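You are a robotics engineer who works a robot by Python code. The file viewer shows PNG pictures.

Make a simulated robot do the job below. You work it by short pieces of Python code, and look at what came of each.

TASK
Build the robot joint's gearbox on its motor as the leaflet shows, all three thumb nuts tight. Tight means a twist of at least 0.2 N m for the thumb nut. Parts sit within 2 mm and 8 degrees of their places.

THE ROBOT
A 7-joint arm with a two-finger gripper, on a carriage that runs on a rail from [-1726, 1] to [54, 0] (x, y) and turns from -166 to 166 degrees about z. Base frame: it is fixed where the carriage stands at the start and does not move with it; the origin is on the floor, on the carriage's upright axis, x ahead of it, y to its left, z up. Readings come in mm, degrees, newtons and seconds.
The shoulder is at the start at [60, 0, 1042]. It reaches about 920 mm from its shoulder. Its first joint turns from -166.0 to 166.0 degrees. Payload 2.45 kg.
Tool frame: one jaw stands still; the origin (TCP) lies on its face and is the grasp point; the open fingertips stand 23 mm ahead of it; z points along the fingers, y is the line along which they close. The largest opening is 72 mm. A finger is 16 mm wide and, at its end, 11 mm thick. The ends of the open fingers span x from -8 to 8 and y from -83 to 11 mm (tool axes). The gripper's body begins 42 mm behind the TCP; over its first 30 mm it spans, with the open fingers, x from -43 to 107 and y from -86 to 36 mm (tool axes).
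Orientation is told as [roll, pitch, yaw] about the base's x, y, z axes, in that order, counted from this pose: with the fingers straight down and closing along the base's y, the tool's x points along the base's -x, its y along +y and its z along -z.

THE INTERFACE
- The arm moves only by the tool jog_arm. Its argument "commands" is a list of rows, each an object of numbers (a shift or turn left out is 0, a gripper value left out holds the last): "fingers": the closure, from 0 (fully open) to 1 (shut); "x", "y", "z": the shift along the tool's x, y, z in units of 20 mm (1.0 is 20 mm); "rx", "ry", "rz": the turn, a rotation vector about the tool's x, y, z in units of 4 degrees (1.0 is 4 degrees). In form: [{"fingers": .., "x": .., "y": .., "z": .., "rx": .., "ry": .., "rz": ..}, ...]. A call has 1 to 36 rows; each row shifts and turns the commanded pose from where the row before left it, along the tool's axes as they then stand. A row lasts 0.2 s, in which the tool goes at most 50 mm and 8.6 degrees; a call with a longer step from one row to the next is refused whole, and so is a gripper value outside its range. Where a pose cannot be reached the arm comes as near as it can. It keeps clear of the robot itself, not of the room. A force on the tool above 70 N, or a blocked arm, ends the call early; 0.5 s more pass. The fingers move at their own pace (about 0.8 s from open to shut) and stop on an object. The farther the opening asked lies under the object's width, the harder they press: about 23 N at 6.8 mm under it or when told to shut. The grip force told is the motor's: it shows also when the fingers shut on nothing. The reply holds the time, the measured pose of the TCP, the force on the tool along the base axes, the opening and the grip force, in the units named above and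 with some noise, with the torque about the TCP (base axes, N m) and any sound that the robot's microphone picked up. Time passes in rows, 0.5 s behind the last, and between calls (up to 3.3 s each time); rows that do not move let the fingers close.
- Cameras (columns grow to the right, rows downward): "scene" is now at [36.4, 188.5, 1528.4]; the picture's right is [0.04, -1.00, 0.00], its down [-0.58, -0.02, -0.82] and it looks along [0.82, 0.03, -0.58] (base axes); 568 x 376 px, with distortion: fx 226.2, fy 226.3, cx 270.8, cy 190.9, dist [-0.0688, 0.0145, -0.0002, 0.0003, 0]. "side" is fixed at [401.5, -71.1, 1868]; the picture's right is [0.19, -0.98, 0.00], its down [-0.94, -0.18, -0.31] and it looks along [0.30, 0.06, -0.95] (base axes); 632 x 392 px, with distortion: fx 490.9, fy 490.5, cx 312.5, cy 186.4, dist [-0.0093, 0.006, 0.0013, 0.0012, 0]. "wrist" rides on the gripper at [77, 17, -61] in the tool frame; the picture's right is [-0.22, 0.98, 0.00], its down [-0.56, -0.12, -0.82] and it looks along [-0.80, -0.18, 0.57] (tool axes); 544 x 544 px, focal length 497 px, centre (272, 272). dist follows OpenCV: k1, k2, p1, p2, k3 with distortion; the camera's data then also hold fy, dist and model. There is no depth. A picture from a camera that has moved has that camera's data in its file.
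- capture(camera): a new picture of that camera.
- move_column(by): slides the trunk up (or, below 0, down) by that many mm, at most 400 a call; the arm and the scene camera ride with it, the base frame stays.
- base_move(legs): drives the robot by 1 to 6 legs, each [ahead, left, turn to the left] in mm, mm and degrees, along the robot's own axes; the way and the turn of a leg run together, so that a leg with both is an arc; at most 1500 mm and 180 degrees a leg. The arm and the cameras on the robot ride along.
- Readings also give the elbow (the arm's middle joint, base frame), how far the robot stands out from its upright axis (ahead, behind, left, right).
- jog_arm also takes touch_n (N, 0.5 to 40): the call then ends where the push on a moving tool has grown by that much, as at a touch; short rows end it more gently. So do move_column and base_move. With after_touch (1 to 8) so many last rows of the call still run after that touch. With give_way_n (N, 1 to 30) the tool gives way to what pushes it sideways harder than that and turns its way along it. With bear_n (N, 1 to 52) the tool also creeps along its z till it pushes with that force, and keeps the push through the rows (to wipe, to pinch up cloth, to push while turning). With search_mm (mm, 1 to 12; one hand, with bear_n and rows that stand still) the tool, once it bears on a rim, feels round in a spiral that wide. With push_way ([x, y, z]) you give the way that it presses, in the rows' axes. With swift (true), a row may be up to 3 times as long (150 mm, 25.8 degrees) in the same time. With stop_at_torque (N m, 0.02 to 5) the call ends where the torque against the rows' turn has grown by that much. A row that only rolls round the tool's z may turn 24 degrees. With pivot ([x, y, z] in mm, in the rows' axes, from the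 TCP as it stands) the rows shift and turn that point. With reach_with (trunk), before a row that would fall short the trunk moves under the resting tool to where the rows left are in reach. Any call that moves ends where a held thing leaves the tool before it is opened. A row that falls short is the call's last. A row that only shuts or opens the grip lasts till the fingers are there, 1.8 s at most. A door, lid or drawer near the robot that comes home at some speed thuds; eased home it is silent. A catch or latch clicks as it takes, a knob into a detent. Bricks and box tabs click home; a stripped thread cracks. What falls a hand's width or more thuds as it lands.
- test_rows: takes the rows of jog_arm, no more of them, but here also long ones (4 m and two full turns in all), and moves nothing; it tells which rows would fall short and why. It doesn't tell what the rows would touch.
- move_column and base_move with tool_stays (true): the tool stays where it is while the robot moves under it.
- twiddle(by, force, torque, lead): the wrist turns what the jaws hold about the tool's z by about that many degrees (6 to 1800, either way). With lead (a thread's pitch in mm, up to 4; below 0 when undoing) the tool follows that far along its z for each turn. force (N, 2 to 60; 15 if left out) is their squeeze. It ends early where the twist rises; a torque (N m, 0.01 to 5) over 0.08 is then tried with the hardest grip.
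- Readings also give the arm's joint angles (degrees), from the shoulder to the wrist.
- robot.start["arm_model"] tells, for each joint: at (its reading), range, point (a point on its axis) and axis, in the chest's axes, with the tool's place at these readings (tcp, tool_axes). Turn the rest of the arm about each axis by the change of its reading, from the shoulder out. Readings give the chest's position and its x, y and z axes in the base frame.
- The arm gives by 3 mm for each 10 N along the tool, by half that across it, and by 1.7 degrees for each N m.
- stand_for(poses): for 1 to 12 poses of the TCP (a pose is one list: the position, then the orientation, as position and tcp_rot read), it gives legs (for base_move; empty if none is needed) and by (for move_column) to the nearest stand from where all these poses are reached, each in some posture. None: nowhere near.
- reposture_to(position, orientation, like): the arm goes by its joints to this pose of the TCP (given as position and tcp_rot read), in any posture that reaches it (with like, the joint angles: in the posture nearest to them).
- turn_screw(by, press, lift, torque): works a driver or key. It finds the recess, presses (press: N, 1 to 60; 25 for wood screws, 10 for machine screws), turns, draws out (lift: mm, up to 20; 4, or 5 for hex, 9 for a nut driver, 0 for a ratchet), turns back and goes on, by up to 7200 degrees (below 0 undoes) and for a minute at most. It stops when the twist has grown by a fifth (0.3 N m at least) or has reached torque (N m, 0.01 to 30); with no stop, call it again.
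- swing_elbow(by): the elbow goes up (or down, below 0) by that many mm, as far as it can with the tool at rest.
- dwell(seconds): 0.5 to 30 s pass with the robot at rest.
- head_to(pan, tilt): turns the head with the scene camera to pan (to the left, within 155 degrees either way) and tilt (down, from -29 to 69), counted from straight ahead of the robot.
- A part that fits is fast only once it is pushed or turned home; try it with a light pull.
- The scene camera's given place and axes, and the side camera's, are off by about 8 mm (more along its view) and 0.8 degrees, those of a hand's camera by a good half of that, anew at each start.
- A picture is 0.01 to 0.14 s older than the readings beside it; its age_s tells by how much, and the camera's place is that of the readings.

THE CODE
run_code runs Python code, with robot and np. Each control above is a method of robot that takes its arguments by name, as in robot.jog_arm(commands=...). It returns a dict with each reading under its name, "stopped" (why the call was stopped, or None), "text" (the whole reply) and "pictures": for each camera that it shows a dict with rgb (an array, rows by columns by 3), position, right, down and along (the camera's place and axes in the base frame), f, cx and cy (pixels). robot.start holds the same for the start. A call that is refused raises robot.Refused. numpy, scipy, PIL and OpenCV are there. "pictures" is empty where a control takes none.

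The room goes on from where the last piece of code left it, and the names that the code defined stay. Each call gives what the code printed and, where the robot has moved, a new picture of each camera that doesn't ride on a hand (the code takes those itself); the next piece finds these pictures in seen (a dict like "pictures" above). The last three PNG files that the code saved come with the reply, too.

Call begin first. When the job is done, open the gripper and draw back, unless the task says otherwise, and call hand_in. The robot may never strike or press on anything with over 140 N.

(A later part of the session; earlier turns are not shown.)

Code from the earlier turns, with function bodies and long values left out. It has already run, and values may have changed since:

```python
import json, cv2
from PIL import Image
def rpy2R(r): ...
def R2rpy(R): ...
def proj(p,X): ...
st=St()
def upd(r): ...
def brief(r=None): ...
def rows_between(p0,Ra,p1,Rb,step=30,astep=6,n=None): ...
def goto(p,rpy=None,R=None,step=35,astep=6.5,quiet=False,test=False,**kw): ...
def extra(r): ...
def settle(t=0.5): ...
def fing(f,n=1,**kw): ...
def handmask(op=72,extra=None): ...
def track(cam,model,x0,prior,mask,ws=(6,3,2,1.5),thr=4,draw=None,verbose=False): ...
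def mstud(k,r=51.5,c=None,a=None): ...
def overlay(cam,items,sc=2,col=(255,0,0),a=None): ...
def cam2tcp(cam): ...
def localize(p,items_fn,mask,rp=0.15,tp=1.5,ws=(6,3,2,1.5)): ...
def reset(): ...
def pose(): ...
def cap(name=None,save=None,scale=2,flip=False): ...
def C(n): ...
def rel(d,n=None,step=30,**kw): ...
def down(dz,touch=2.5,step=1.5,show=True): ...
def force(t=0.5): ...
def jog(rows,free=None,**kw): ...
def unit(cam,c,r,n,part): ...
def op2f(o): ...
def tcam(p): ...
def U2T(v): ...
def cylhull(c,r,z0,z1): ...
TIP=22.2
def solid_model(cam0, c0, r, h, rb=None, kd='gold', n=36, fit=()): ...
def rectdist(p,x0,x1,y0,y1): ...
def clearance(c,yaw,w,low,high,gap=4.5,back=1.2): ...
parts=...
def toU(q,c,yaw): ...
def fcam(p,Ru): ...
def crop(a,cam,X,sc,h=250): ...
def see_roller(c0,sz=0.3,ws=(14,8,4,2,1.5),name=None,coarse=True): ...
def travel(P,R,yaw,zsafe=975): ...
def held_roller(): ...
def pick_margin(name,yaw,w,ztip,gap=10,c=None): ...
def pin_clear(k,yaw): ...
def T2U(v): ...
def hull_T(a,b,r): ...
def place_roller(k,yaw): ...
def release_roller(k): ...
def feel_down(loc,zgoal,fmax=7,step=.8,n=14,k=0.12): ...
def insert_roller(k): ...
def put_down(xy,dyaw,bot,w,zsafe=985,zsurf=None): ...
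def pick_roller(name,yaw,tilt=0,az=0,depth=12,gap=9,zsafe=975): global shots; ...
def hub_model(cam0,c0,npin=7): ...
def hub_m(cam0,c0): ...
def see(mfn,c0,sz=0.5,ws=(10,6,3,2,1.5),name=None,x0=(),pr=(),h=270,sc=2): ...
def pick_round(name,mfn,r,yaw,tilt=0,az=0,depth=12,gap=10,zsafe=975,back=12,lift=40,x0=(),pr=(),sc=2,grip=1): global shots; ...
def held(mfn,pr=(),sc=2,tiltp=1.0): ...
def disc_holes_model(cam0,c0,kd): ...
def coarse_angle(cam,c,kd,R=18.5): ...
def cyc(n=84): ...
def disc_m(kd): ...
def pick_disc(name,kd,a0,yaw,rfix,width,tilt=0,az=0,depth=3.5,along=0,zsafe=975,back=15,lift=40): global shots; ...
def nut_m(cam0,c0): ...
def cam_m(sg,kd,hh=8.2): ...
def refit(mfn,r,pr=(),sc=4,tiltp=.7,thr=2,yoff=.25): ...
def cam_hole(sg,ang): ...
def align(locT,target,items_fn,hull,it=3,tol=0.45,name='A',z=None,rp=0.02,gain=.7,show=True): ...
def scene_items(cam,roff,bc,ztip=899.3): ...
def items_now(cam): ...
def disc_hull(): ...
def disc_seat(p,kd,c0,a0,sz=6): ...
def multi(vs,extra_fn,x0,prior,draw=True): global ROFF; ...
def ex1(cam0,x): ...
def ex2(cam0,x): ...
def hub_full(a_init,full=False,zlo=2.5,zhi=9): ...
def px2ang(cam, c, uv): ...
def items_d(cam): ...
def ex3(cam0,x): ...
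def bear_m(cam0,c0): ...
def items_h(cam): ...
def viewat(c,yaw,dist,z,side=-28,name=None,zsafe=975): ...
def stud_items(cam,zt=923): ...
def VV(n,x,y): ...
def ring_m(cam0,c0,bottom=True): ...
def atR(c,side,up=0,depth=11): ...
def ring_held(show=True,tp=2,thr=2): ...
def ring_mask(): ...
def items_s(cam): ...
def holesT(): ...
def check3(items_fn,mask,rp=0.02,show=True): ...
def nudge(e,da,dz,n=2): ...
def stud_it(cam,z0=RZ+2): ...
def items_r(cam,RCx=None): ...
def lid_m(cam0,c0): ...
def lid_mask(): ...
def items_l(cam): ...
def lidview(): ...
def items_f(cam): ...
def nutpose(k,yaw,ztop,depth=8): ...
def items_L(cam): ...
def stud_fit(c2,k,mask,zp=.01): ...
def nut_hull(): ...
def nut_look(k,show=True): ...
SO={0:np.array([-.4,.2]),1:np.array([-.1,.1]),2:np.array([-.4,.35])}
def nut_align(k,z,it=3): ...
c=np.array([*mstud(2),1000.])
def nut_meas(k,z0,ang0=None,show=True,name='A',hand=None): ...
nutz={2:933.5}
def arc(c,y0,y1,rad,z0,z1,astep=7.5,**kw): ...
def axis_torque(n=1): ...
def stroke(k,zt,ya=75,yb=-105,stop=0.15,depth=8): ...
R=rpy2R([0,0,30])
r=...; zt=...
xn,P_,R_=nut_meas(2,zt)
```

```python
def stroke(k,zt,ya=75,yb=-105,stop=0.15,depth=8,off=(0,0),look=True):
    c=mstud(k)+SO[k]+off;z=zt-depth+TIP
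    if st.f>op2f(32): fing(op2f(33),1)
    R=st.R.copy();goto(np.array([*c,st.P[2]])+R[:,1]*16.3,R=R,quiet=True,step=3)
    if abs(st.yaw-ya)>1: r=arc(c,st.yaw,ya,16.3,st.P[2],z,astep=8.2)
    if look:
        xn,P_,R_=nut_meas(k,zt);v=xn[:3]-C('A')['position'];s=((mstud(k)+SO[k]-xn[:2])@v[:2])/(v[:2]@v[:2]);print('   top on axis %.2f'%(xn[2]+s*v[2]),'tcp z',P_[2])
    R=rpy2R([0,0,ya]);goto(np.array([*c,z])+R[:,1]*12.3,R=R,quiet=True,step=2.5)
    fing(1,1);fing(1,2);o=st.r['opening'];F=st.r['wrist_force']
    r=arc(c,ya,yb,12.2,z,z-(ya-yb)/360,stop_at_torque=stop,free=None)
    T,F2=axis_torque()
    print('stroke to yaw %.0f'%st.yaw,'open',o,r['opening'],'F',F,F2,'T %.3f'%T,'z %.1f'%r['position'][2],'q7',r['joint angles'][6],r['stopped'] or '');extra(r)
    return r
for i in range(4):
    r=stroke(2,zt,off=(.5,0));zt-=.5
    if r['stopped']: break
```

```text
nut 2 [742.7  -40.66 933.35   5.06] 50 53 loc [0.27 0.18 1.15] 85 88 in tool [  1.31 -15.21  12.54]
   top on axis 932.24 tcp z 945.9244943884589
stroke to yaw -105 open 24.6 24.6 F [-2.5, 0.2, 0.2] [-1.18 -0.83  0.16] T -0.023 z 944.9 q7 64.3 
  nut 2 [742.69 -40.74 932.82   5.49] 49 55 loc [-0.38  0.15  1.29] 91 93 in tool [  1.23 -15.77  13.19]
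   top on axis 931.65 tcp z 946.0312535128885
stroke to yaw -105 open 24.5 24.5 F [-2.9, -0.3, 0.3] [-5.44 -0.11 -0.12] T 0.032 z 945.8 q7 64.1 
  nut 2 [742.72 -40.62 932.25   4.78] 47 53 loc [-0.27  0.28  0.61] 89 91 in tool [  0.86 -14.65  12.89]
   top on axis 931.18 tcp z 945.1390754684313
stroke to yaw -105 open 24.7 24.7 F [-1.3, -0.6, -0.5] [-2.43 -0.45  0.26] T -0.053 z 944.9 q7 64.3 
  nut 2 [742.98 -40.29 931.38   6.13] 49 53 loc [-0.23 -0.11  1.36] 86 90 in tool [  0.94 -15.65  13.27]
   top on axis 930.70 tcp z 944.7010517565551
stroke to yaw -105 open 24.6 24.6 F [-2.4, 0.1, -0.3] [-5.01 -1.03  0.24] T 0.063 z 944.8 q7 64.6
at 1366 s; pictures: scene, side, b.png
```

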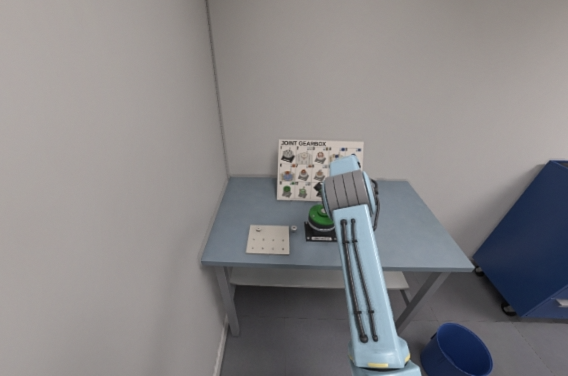

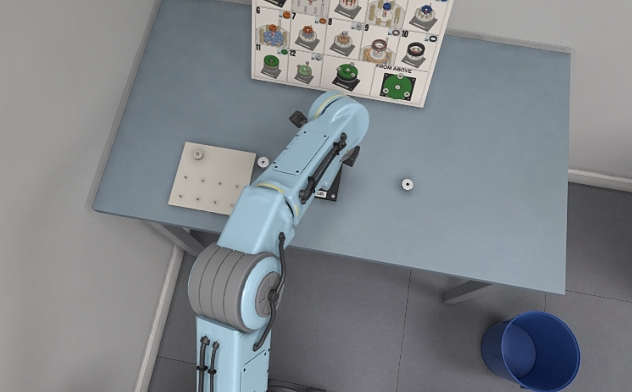

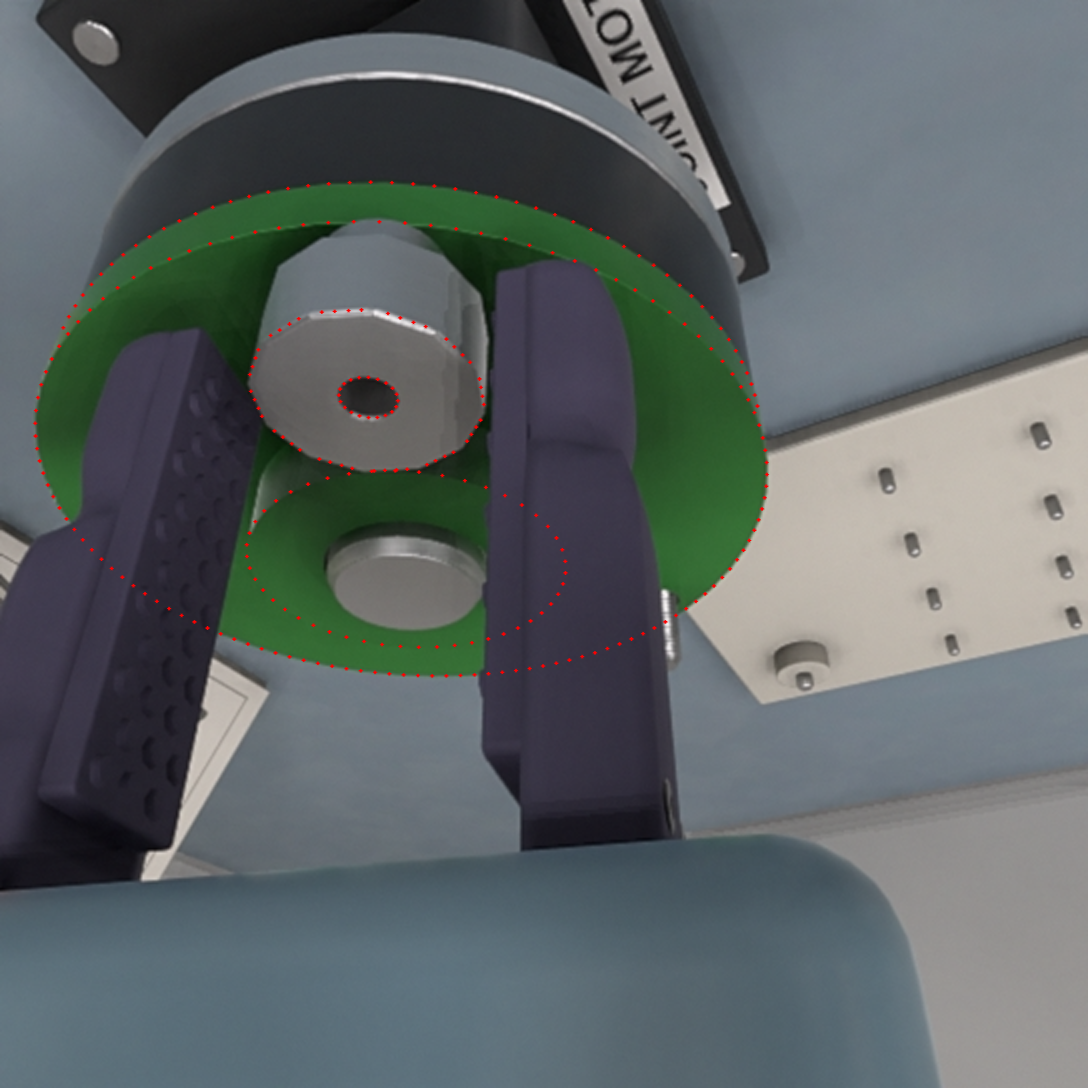

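```python
for i in range(3):
    r=stroke(2,zt,off=(.2,0),stop=.12);zt-=.5
    if r['stopped']: break
print(axis_torque(4),st.r['tcp_rot'])
```

```text
nut 2 [742.9  -40.46 931.09   7.26] 48 53 loc [-0.14 -0.35  0.61] 89 90 in tool [  0.94 -15.78  13.53]
   top on axis 930.24 tcp z 944.657873909391
stroke to yaw -40 open 24.7 23.2 F [-2.6, 0.3, 0.0] [-0.78 -0.37 -0.21] T -0.046 z 945.2 q7 10.1 stopped in row 16: the torque grew by the amount asked; the commanded pose is now the measured one
   >> stopped in row 16: the torque grew by the amount asked; the commanded pose is now the measured one
(np.float64(-0.00762984972534364), array([-1.44,  0.21,  0.22])) [0.0, 0.1, -39.7]
at 1381 s; pictures: scene, side, b.png
```

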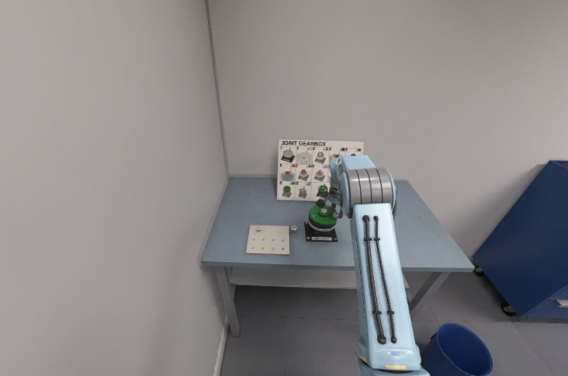

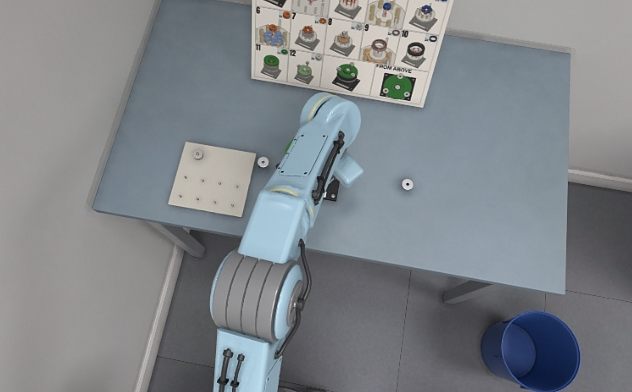

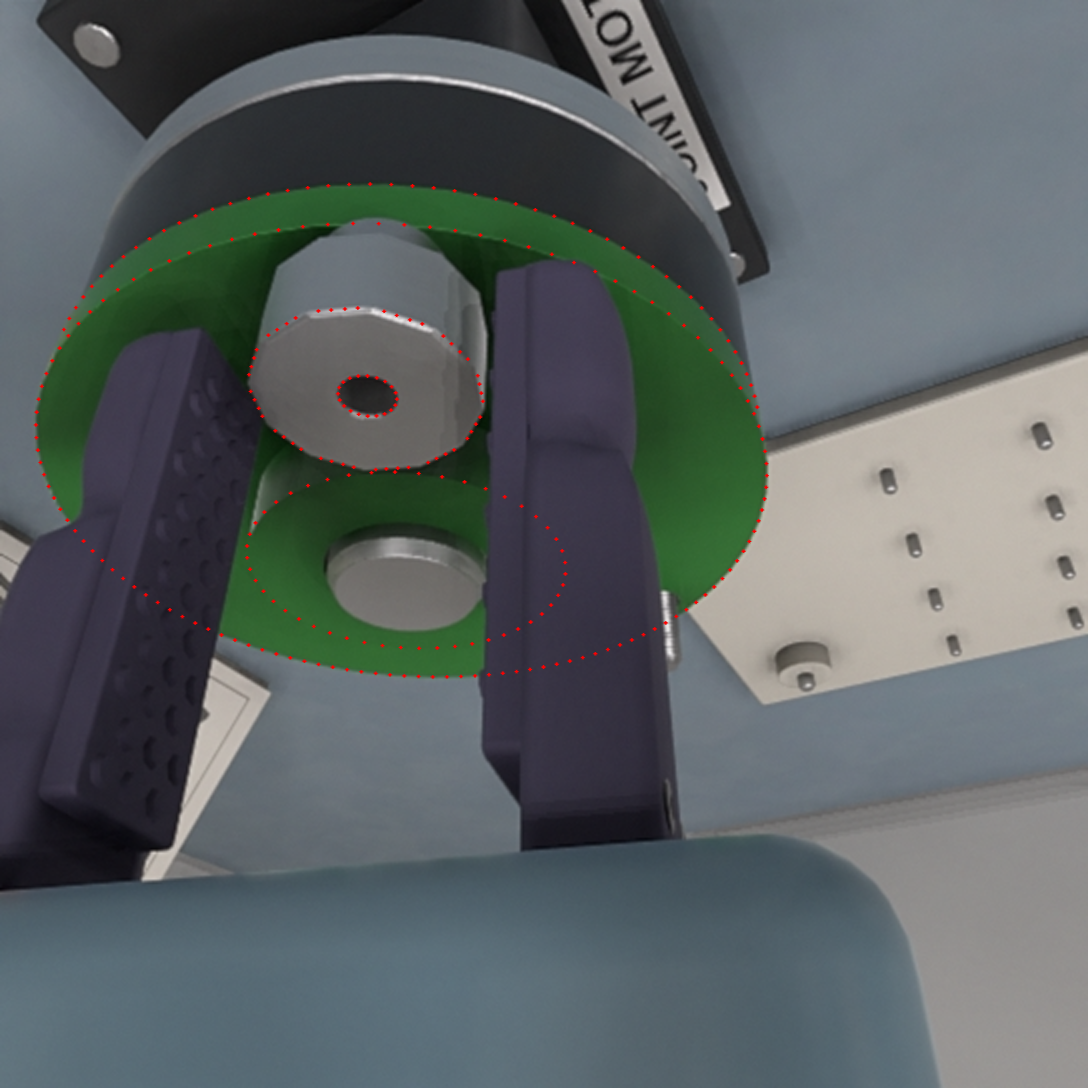

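```python
nutz[2]=930
fing(op2f(33),2);rel(st.R[:,1]*4.3,n=2);rel([0,0,45],step=9)
parts['n1']=([771.1,117.8],13,822.6)
x=pick_round('n1',nut_m,12.5,-91,depth=8,gap=10,zsafe=990,back=12,lift=40,x0=[-1],pr=[4],sc=4)
st.hold['height']=21.1
rel([0,0,110],step=20)
refit(nut_m,12.5,pr=[8],sc=5,yoff=.65)
print(st.hold)
```

```text
seen [768.67 114.97 819.66  -0.94] 53 / 59 in tool [-15.18 -22.56  40.88]
  seen [770.21 116.54 821.94  -1.18] 31 / 40 in tool [  1.36 -14.64  11.92]
t 1395.5 pos [782.5, 117.5, 835.6] rot [0.2, -0.2, -90.9] F [-0.5, -0.2, 0.7] T [0.01, 0.02, -0.03] open 24.0 ff 22.8  
  weight [-0.3  -0.13 -0.52]
  held [-0.58  0.19  0.4  -0.04  0.06 -1.59] 35 / 40 top [  0.43 -12.3   13.65] bottom [  0.41 -12.27  34.19] open 24.0
  held [-0.35 -0.51  0.17  1.43 -0.3  -2.88] 39 / 49 top [  0.78 -12.36  13.48] open 24.0
{'Ru': array([[ 0.02,  1.  , -0.  ],
       [ 1.  , -0.02,  0.  ],
       [ 0.  , -0.  , -1.  ]]), 'yaw': -91, 'top': array([-12.5 ,   0.07, -14.04]), 'x': array([-2.88]), 'height': 21.1, 'topT': array([  0.78, -12.36,  13.48]), 'bot': array([  1.3 , -12.45,  34.57]), 'Rr': array([[ 1.  ,  0.  ,  0.  ],
       [ 0.  ,  1.  , -0.02],
       [-0.  ,  0.02,  1.  ]])}
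at 1400 s; pictures: scene, side, a.png
```

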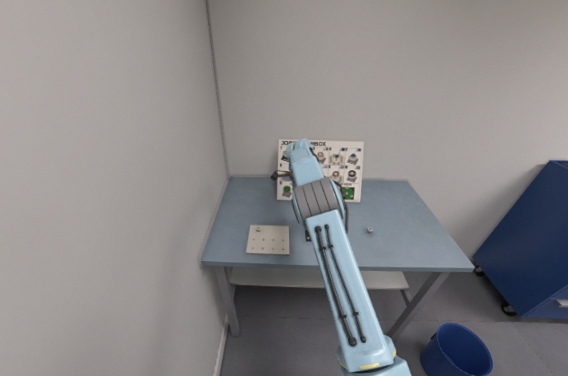

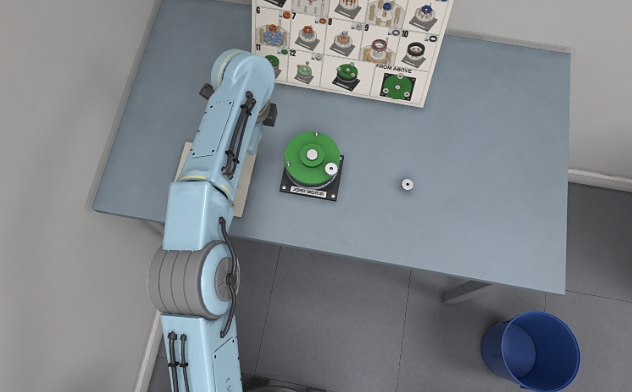

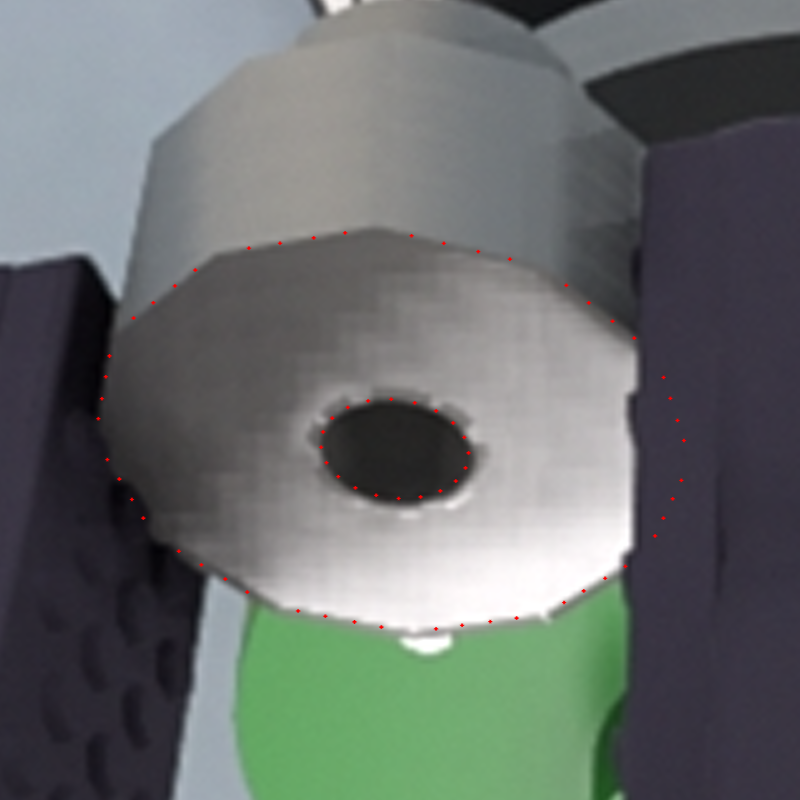

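```python
h=st.hold;h['topT']=np.array([.5,-12,13.4]);h['bot']=h['topT']+[0,0,21.1]
Rn=rpy2R([0,0,0])
travel(np.array([*mstud(1),936])-Rn@h['bot'],Rn,0,zsafe=985)
refit(nut_m,12.5,pr=[10],sc=5,yoff=.8,tiltp=.3)
import shutil;shutil.copy('a.png','c.png')
def nutmask(cam,mask):
    mk=mask.copy()
    for kk,zz in nutz.items():
        P=np.array([[*(mstud(kk)+14*np.array([np.cos(a),np.sin(a)])),z] for a in np.linspace(0,6.3,24) for z in(909,zz+1)])
        if ((P-cam['position'])@cam['along']).min()>10: cv2.fillConvexPoly(mk,cv2.convexHull(proj(cam,P).astype(np.int32)),1)
    return mk
def nut_look(k,show=True):
    h=st.hold;settle();p=cap('A');mask=nutmask(C(p),handmask(st.r['opening'],nut_hull()))
    c2,x,info=localize(p,items_L,mask,rp=0.02);P,R=cam2tcp(c2);Q=P+R@h['bot']
    xs,i2,its=stud_fit(c2,k,mask)
    print('  nut bottom',Q,'nominal err',mstud(k)-Q[:2],'stud offset',xs,i2['inl'],i2['n'],'corr',x,info['inl'],info['n'],'rpy',R2rpy(R))
    if show:
        Image.fromarray(overlay(c2,items_L(c2)+its)).save('b.png')
        Image.fromarray(crop(overlay(c2,its,6),c2,[*mstud(k),925],6,400)).save('a.png')
    return Q,xs
Q,xs=nut_look(1)
```

```text
held [-0.65 -0.41  0.5  -0.16  0.04 -1.94] 52 / 56 top [  1.15 -12.11  12.9 ] open 24.0
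  nut bottom [743.4   49.47 934.84] nominal err [ 0.12 -0.03] stud offset [-0.19 -0.47  0.  ] 12 21 corr [-0.15  0.37  1.59 -0.    0.34  0.  ] 50 50 rpy [-0.07 -0.36  0.05]
at 1405 s; pictures: scene, side, c.png, b.png, a.png
```

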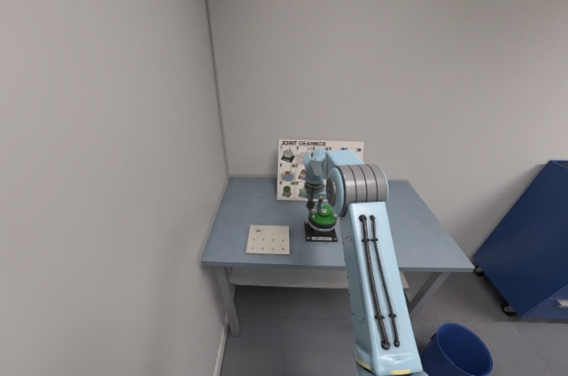

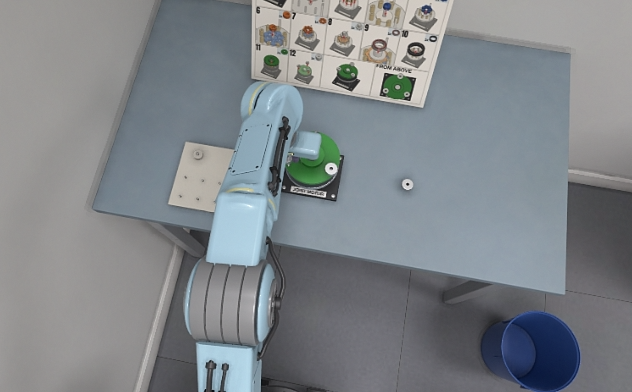

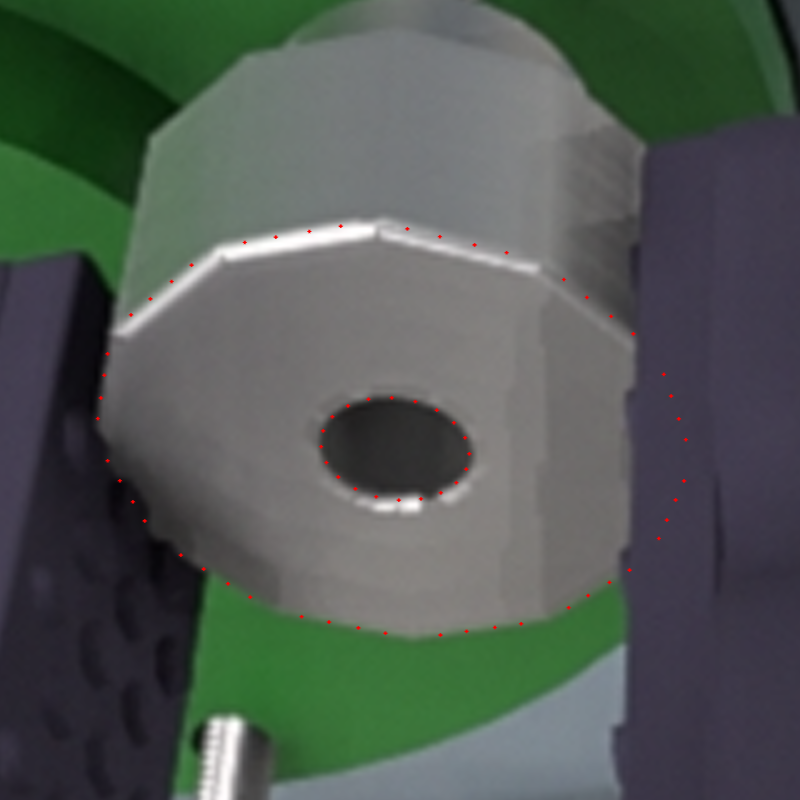

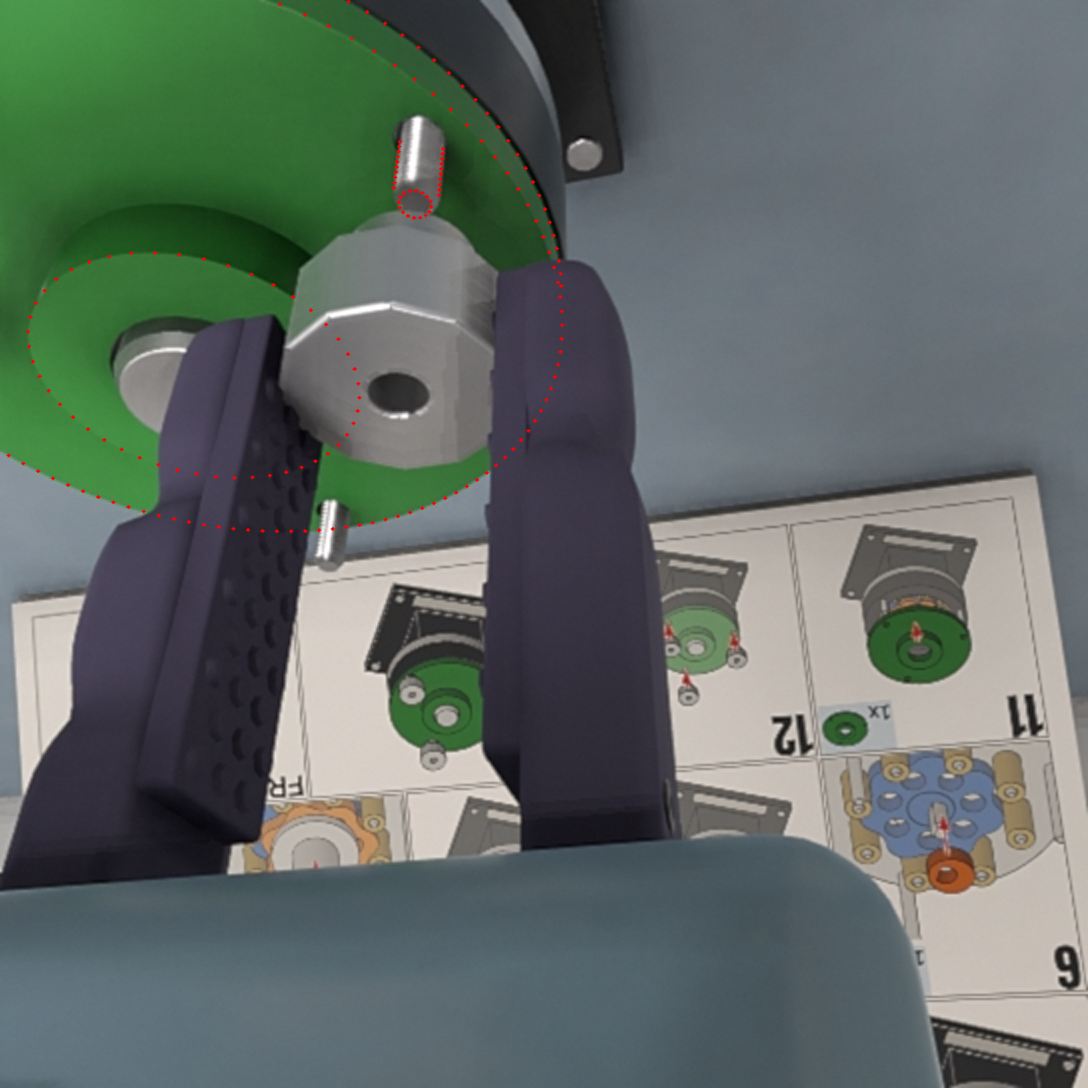

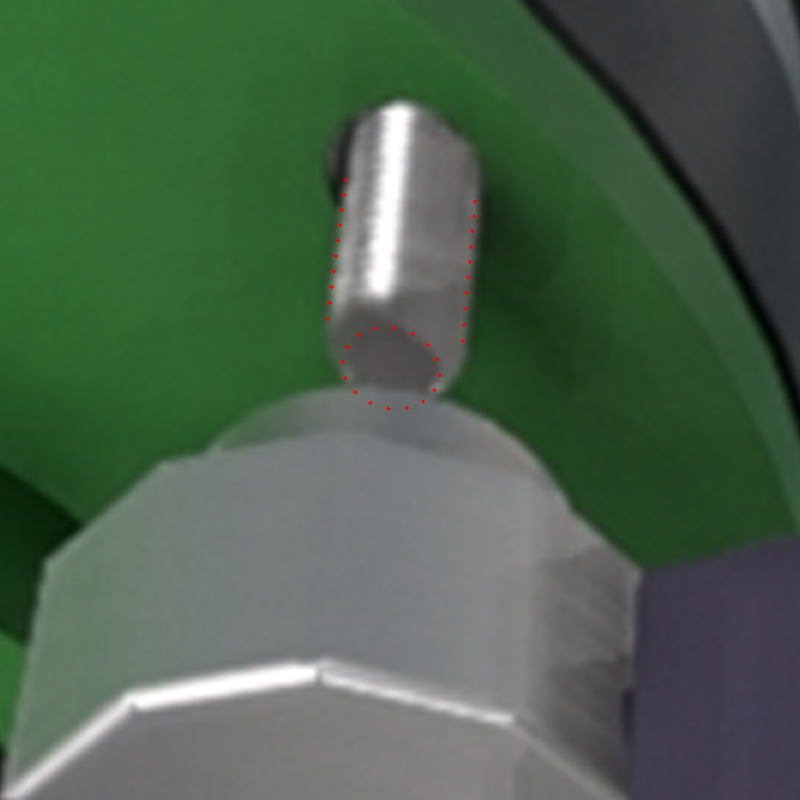

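```python
SO[1]=np.array([-.45,-.25])
Q,e=nut_align(1,924.7,2)
print(force())
r=down(14,touch=3,step=.6);print(force(),st.r['torque'])
Q,xs=nut_look(1)
```

```text
nut bottom [743.39  49.47 934.83] nominal err [ 0.13 -0.03] stud offset [ 0.03 -0.32  0.  ] 12 21 corr [-0.15  0.36  1.6  -0.    0.34  0.  ] 49 49 rpy [-0.07 -0.36  0.05]
    err [-0.32 -0.28]
  nut bottom [743.33  48.69 925.56] nominal err [0.19 0.75] stud offset [-0.03 -0.09  0.  ] 4 4 corr [-0.15  0.46 -0.24 -0.    0.01  0.  ] 45 45 rpy [-0.04 -0.04  0.04]
    err [-0.26  0.5 ]
[-0.18  0.22 -0.28]
t 1411.8 pos [743.4, 61.4, 947.9] rot [0.0, -0.2, 0.1] F [2.1, 0.6, -1.5] T [-0.02, -0.03, 0.0] open 23.0 ff 23.3 STOP stopped in row 21: the force on the tool changed by as much as was asked; the commanded pose now lies on the row's line, as far along as the tool got
   >> stopped in row 21: the force on the tool changed by as much as was asked; the commanded pose now lies on the row's line, as far along as the tool got
[ 1.75 -0.25 -0.31] [0.01, -0.03, 0.0]
  nut bottom [743.14  48.68 912.98] nominal err [0.38 0.76] stud offset [0. 0. 0.] 0 0 corr [-0.24  0.56  1.19 -0.    0.   -0.  ] 47 47 rpy [-0.07 -0.19  0.11]
at 1413 s; pictures: scene, side, b.png, a.png
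```

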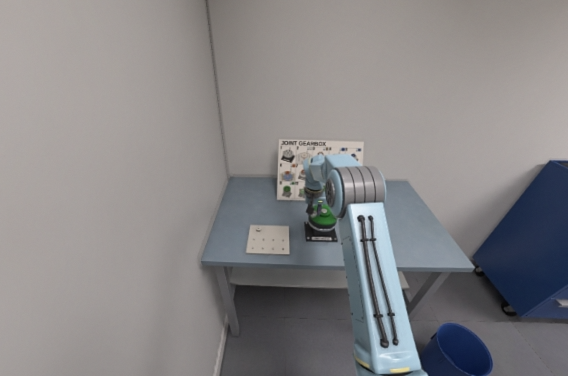

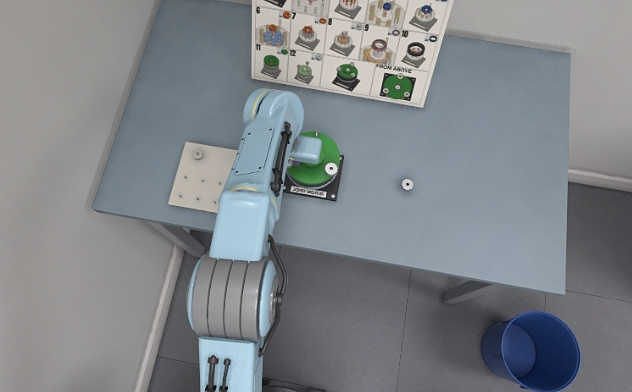

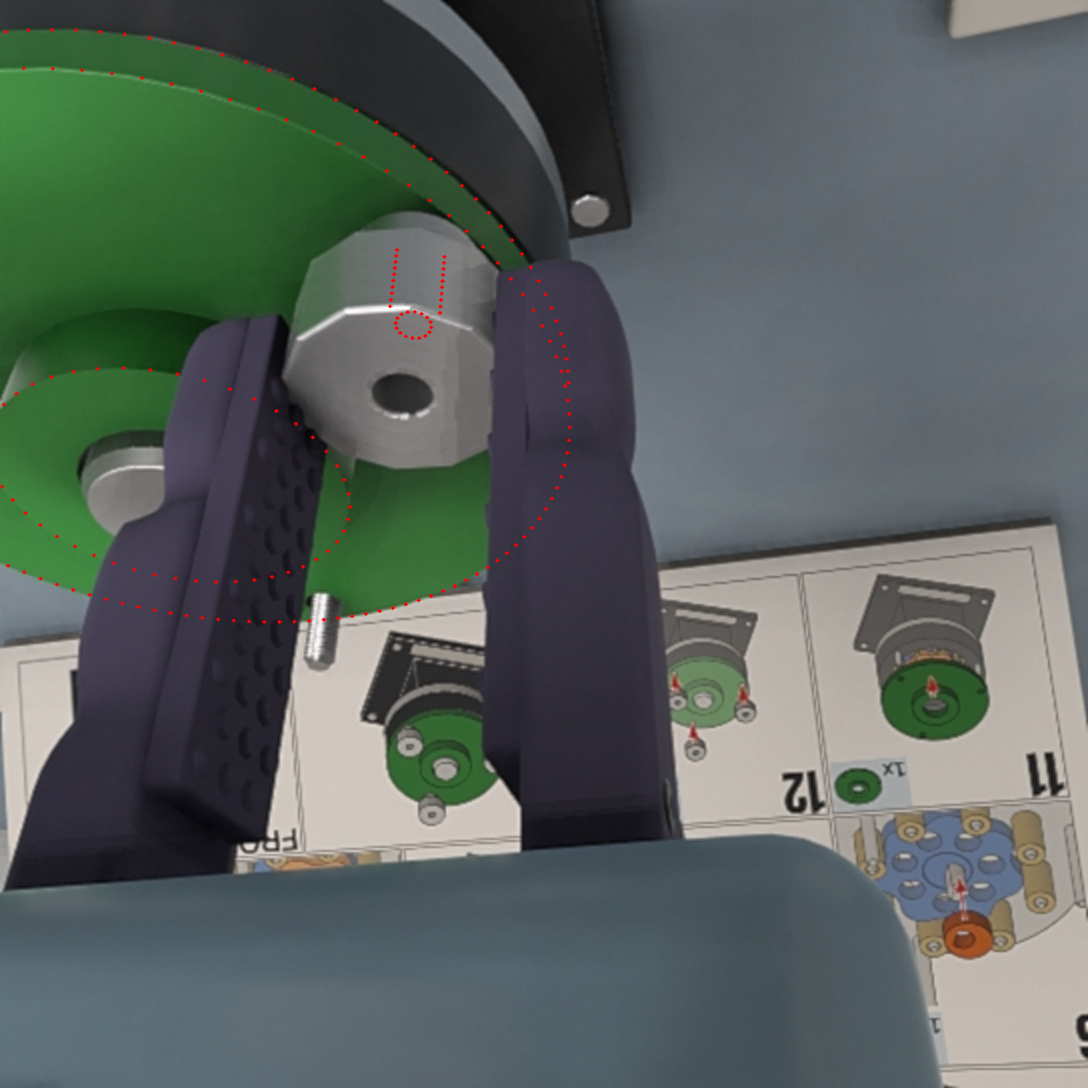

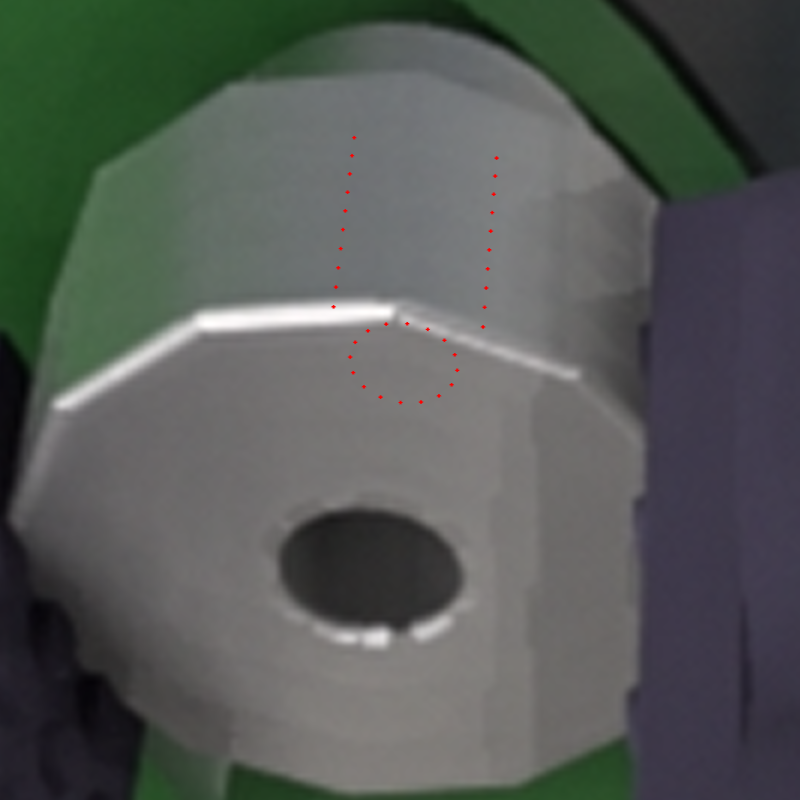

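```python
def stroke(k,zt,ya=75,yb=-105,stop=0.15,depth=8,off=(0,0),look=True,press=0):
    c=mstud(k)+SO[k]+off;z=zt-depth+TIP
    if st.f>op2f(32): fing(op2f(33),1)
    R=st.R.copy();goto(np.array([*c,st.P[2]])+R[:,1]*16.3,R=R,quiet=True,step=3)
    if abs(st.yaw-ya)>1: r=arc(c,st.yaw,ya,16.3,st.P[2],z,astep=8.2)
    if look:
        xn,P_,R_=nut_meas(k,zt);v=xn[:3]-C('A')['position'];s=((mstud(k)+SO[k]-xn[:2])@v[:2])/(v[:2]@v[:2]);print('   top on axis %.2f'%(xn[2]+s*v[2]),'tcp z %.1f'%P_[2])
    R=rpy2R([0,0,ya]);goto(np.array([*c,z])+R[:,1]*12.3,R=R,quiet=True,step=2.5)
    fing(1,1);fing(1,2);o=st.r['opening'];F=st.r['wrist_force']
    if press: rel([0,0,-press],n=2,free=True);z-=press;F=force()
    r=arc(c,ya,yb,12.2,z,z-(ya-yb)/360,stop_at_torque=stop,free=None)
    T,F2=axis_torque()
    print('stroke to yaw %.0f'%st.yaw,'open',o,r['opening'],'F',F,F2,'T %.3f'%T,'z %.1f'%r['position'][2],'q7',r['joint angles'][6],r['stopped'] or '');extra(r)
    return r
nutz[1]=934;zt=933.8
for i in range(4):
    r=stroke(1,zt,press=1 if i<2 else 0,stop=.15);zt-=.5
    if r['stopped']: break
```

```text
nut 1 [742.97  48.55 934.26  -6.87] 56 56 loc [ 0.2  -0.22  1.07] 24 25 in tool [  1.02 -16.98  12.69]
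   top on axis 933.76 tcp z 947.0
stroke to yaw -105 open 25.0 25.0 F [ 0.47 -0.2   2.58] [ 0.68 -0.18  3.22] T 0.030 z 947.5 q7 72.1 
  nut 1 [743.09  48.6  933.86  -8.82] 55 56 loc [0.15 0.18 1.49] 26 26 in tool [  0.19 -16.81  12.09]
   top on axis 933.47 tcp z 946.0
stroke to yaw -105 open 24.7 24.7 F [ 2.53 -0.5   0.49] [3.38 2.98 0.41] T 0.025 z 945.7 q7 72.1 
  nut 1 [742.98  48.56 933.29  -8.82] 56 56 loc [-0.68 -0.54  1.12] 25 27 in tool [  0.97 -16.05  11.98]
   top on axis 932.80 tcp z 945.3
stroke to yaw -105 open 24.6 24.6 F [-3.3, -0.6, 0.0] [-1.05  0.51  0.08] T -0.077 z 947.7 q7 72.2 
  nut 1 [743.08  48.57 932.83  -9.63] 57 58 loc [-0.73 -0.32  1.56] 25 25 in tool [  0.79 -16.04  12.99]
   top on axis 932.41 tcp z 945.8
stroke to yaw -105 open 24.6 24.6 F [1.2, -0.3, -0.3] [-1.6   0.2   0.08] T -0.013 z 944.8 q7 72.1
at 1471 s; pictures: scene, side, b.png
```

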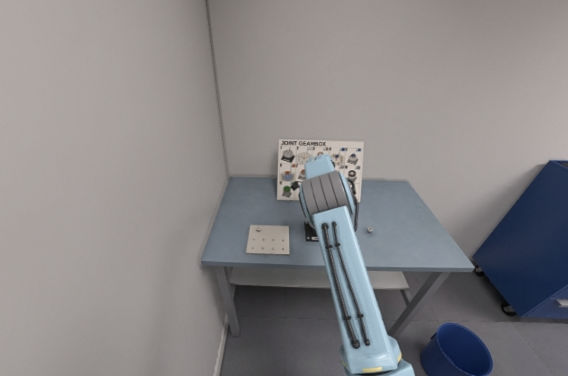

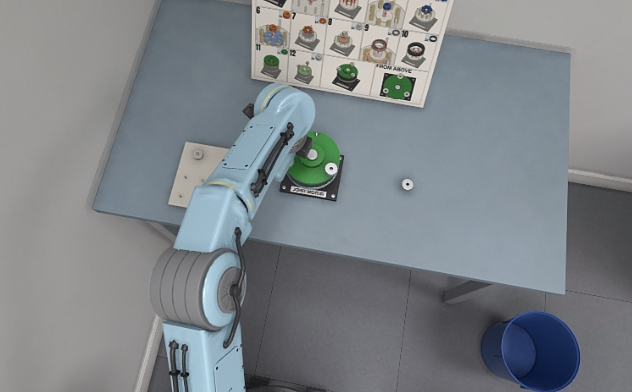

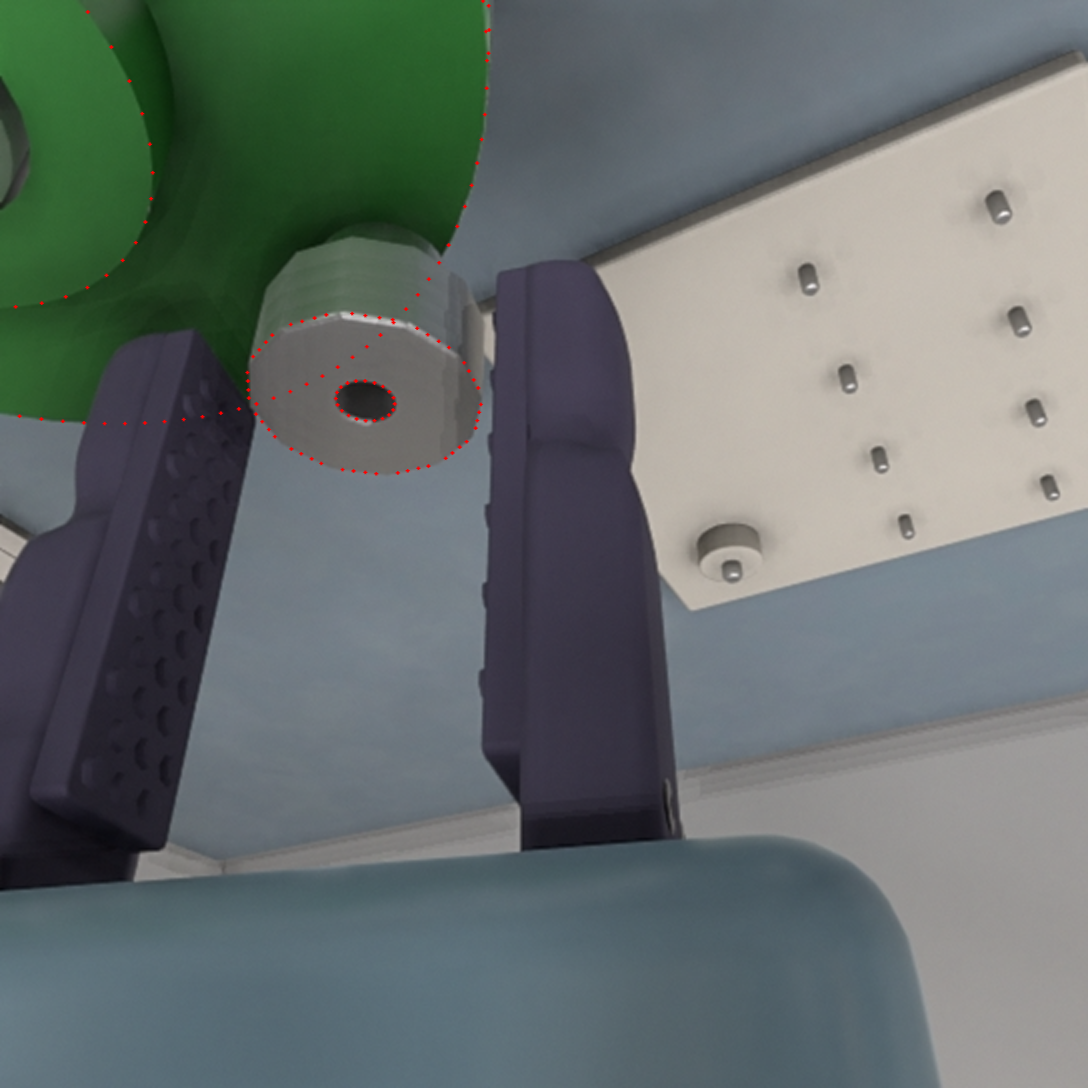

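```python
for i in range(6):
    r=stroke(1,max(zt,930),stop=.13,depth=7.2);zt-=.5
    if r['stopped']: break
```

```text
nut 1 [743.03  48.56 932.35  19.33] 55 55 loc [-0.21  0.2   1.3 ] 27 27 in tool [  0.21 -15.89  12.91]
   top on axis 931.89 tcp z 945.2
stroke to yaw -105 open 24.4 24.4 F [0.9, -0.4, 0.9] [-1.02  0.05 -2.73] T 0.027 z 945.9 q7 72.2 
  nut 1 [743.03  48.66 931.67  16.46] 56 56 loc [0.04 0.18 1.45] 25 26 in tool [ -0.04 -16.14  13.02]
   top on axis 931.28 tcp z 944.7
stroke to yaw -105 open 24.4 24.1 F [0.6, 1.2, 0.6] [-2.11  2.54 -0.41] T 0.023 z 945.6 q7 72.5 
  nut 1 [742.92  48.54 931.3   12.67] 52 53 loc [0.1  0.55 1.98] 25 25 in tool [ -0.05 -15.59  13.94]
   top on axis 930.75 tcp z 945.2
stroke to yaw -105 open 24.0 23.1 F [2.9, -0.5, 0.1] [-0.69  4.14 -0.05] T 0.056 z 943.9 q7 72.4 
  nut 1 [743.    48.57 930.78   8.18] 55 56 loc [0.1  0.01 0.98] 25 25 in tool [ -0.72 -16.13  13.7 ]
   top on axis 930.30 tcp z 944.4
stroke to yaw -92 open 23.1 23.1 F [3.1, -1.4, 0.0] [-0.25 -0.35  0.26] T 0.026 z 944.9 q7 61.4 stopped in row 23: the torque grew by the amount asked; the commanded pose is now the measured one
   >> stopped in row 23: the torque grew by the amount asked; the commanded pose is now the measured one
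at 1532 s; pictures: scene, side, b.png
```

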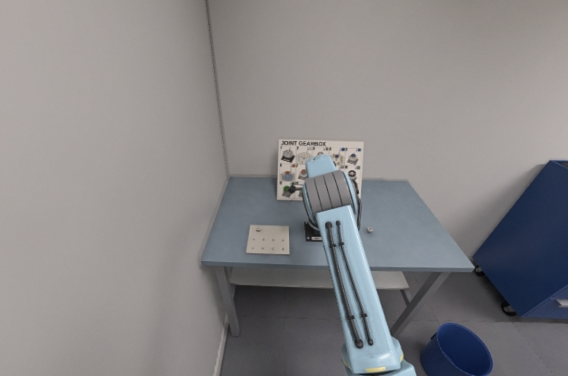

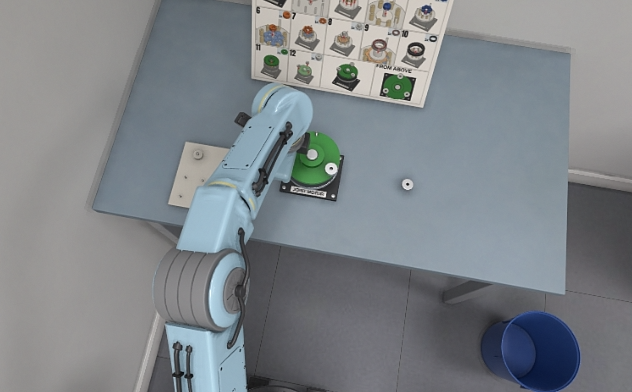

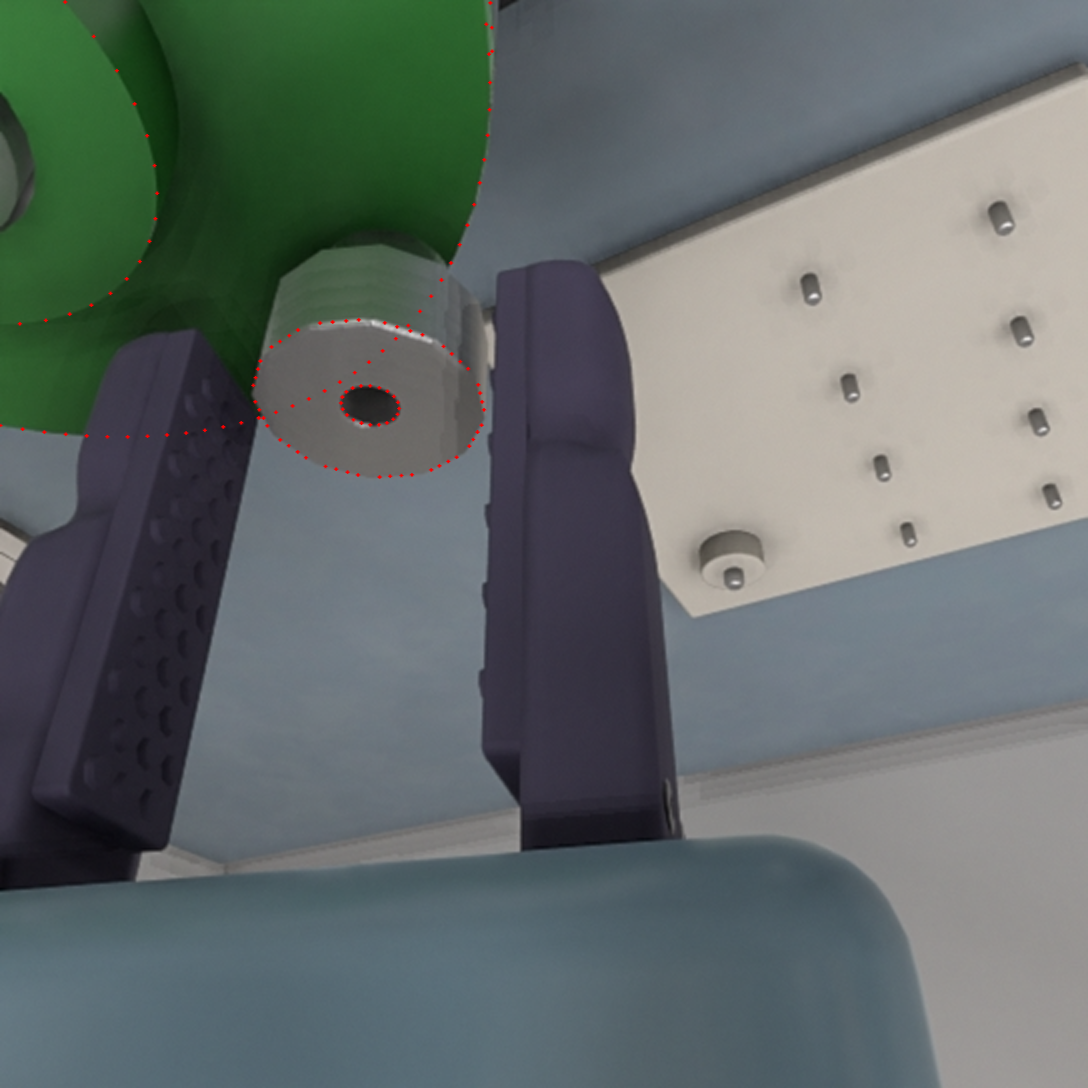

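```python
nutz[1]=930
fing(op2f(33),2);rel(st.R[:,1]*4.3,n=2);rel([0,0,42],step=9)
parts['n3']=([776.8,-209.3],13,822.6)
x=pick_round('n3',nut_m,12.5,1,depth=8,gap=10,zsafe=980,back=12,lift=40,x0=[1],pr=[4],sc=4)
st.hold['height']=21.1;h=st.hold
refit(nut_m,12.5,pr=[8],sc=5,yoff=.65,tiltp=.3)
Rn=rpy2R([0,0,0])
travel(np.array([*mstud(0),936])-Rn@h['bot'],Rn,0,zsafe=980);brief();print(st.r['joint angles'])
refit(nut_m,12.5,pr=[10],sc=5,yoff=.8,tiltp=.3);shutil.copy('a.png','c.png')
Q,xs=nut_look(0)
```

```text
seen [ 776.73 -209.94  822.1     1.02] 67 / 67 in tool [-11.03 -20.64  38.62]
  seen [ 776.73 -209.8   822.87    1.03] 58 / 59 in tool [  0.01 -15.98  13.64]
t 1547.0 pos [776.5, -196.2, 837.1] rot [0.0, -0.3, 1.0] F [-0.3, 0.2, 0.0] T [-0.02, 0.02, -0.02] open 24.5 ff 23.2  
  weight [ 0.62  0.3  -0.01]
  held [ 0.02 -0.07  0.11 -0.    0.26  0.94] 33 / 33 top [ -0.01 -12.58  14.17] bottom [ -0.02 -12.48  35.63] open 24.5
  held [ 0.   -0.72  0.    0.13  0.    1.61] 53 / 53 top [ -0.01 -12.57  14.16] open 24.5
t 1554.1 pos [821.0, 18.4, 971.1] rot [0.0, -0.1, -0.2] F [-0.8, -0.3, 0.1] T [0.0, -0.02, 0.0] open 24.5 ff 23.5  
[-2.8, 64.8, -5.1, 32.5, -26.0, 99.4, -30.4]
  held [-0.02 -0.85  0.03  0.19  0.1   1.32] 55 / 55 top [  0.01 -12.55  14.13] open 24.5
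  nut bottom [821.43   5.31 934.82] nominal err [-0.68 -0.5 ] stud offset [-0.09 -0.51  0.  ] 15 16 corr [-0.45  0.21  1.26 -0.    0.   -0.  ] 32 32 rpy [-0.04 -0.06 -0.02]
at 1555 s; pictures: scene, side, c.png, b.png, a.png
```

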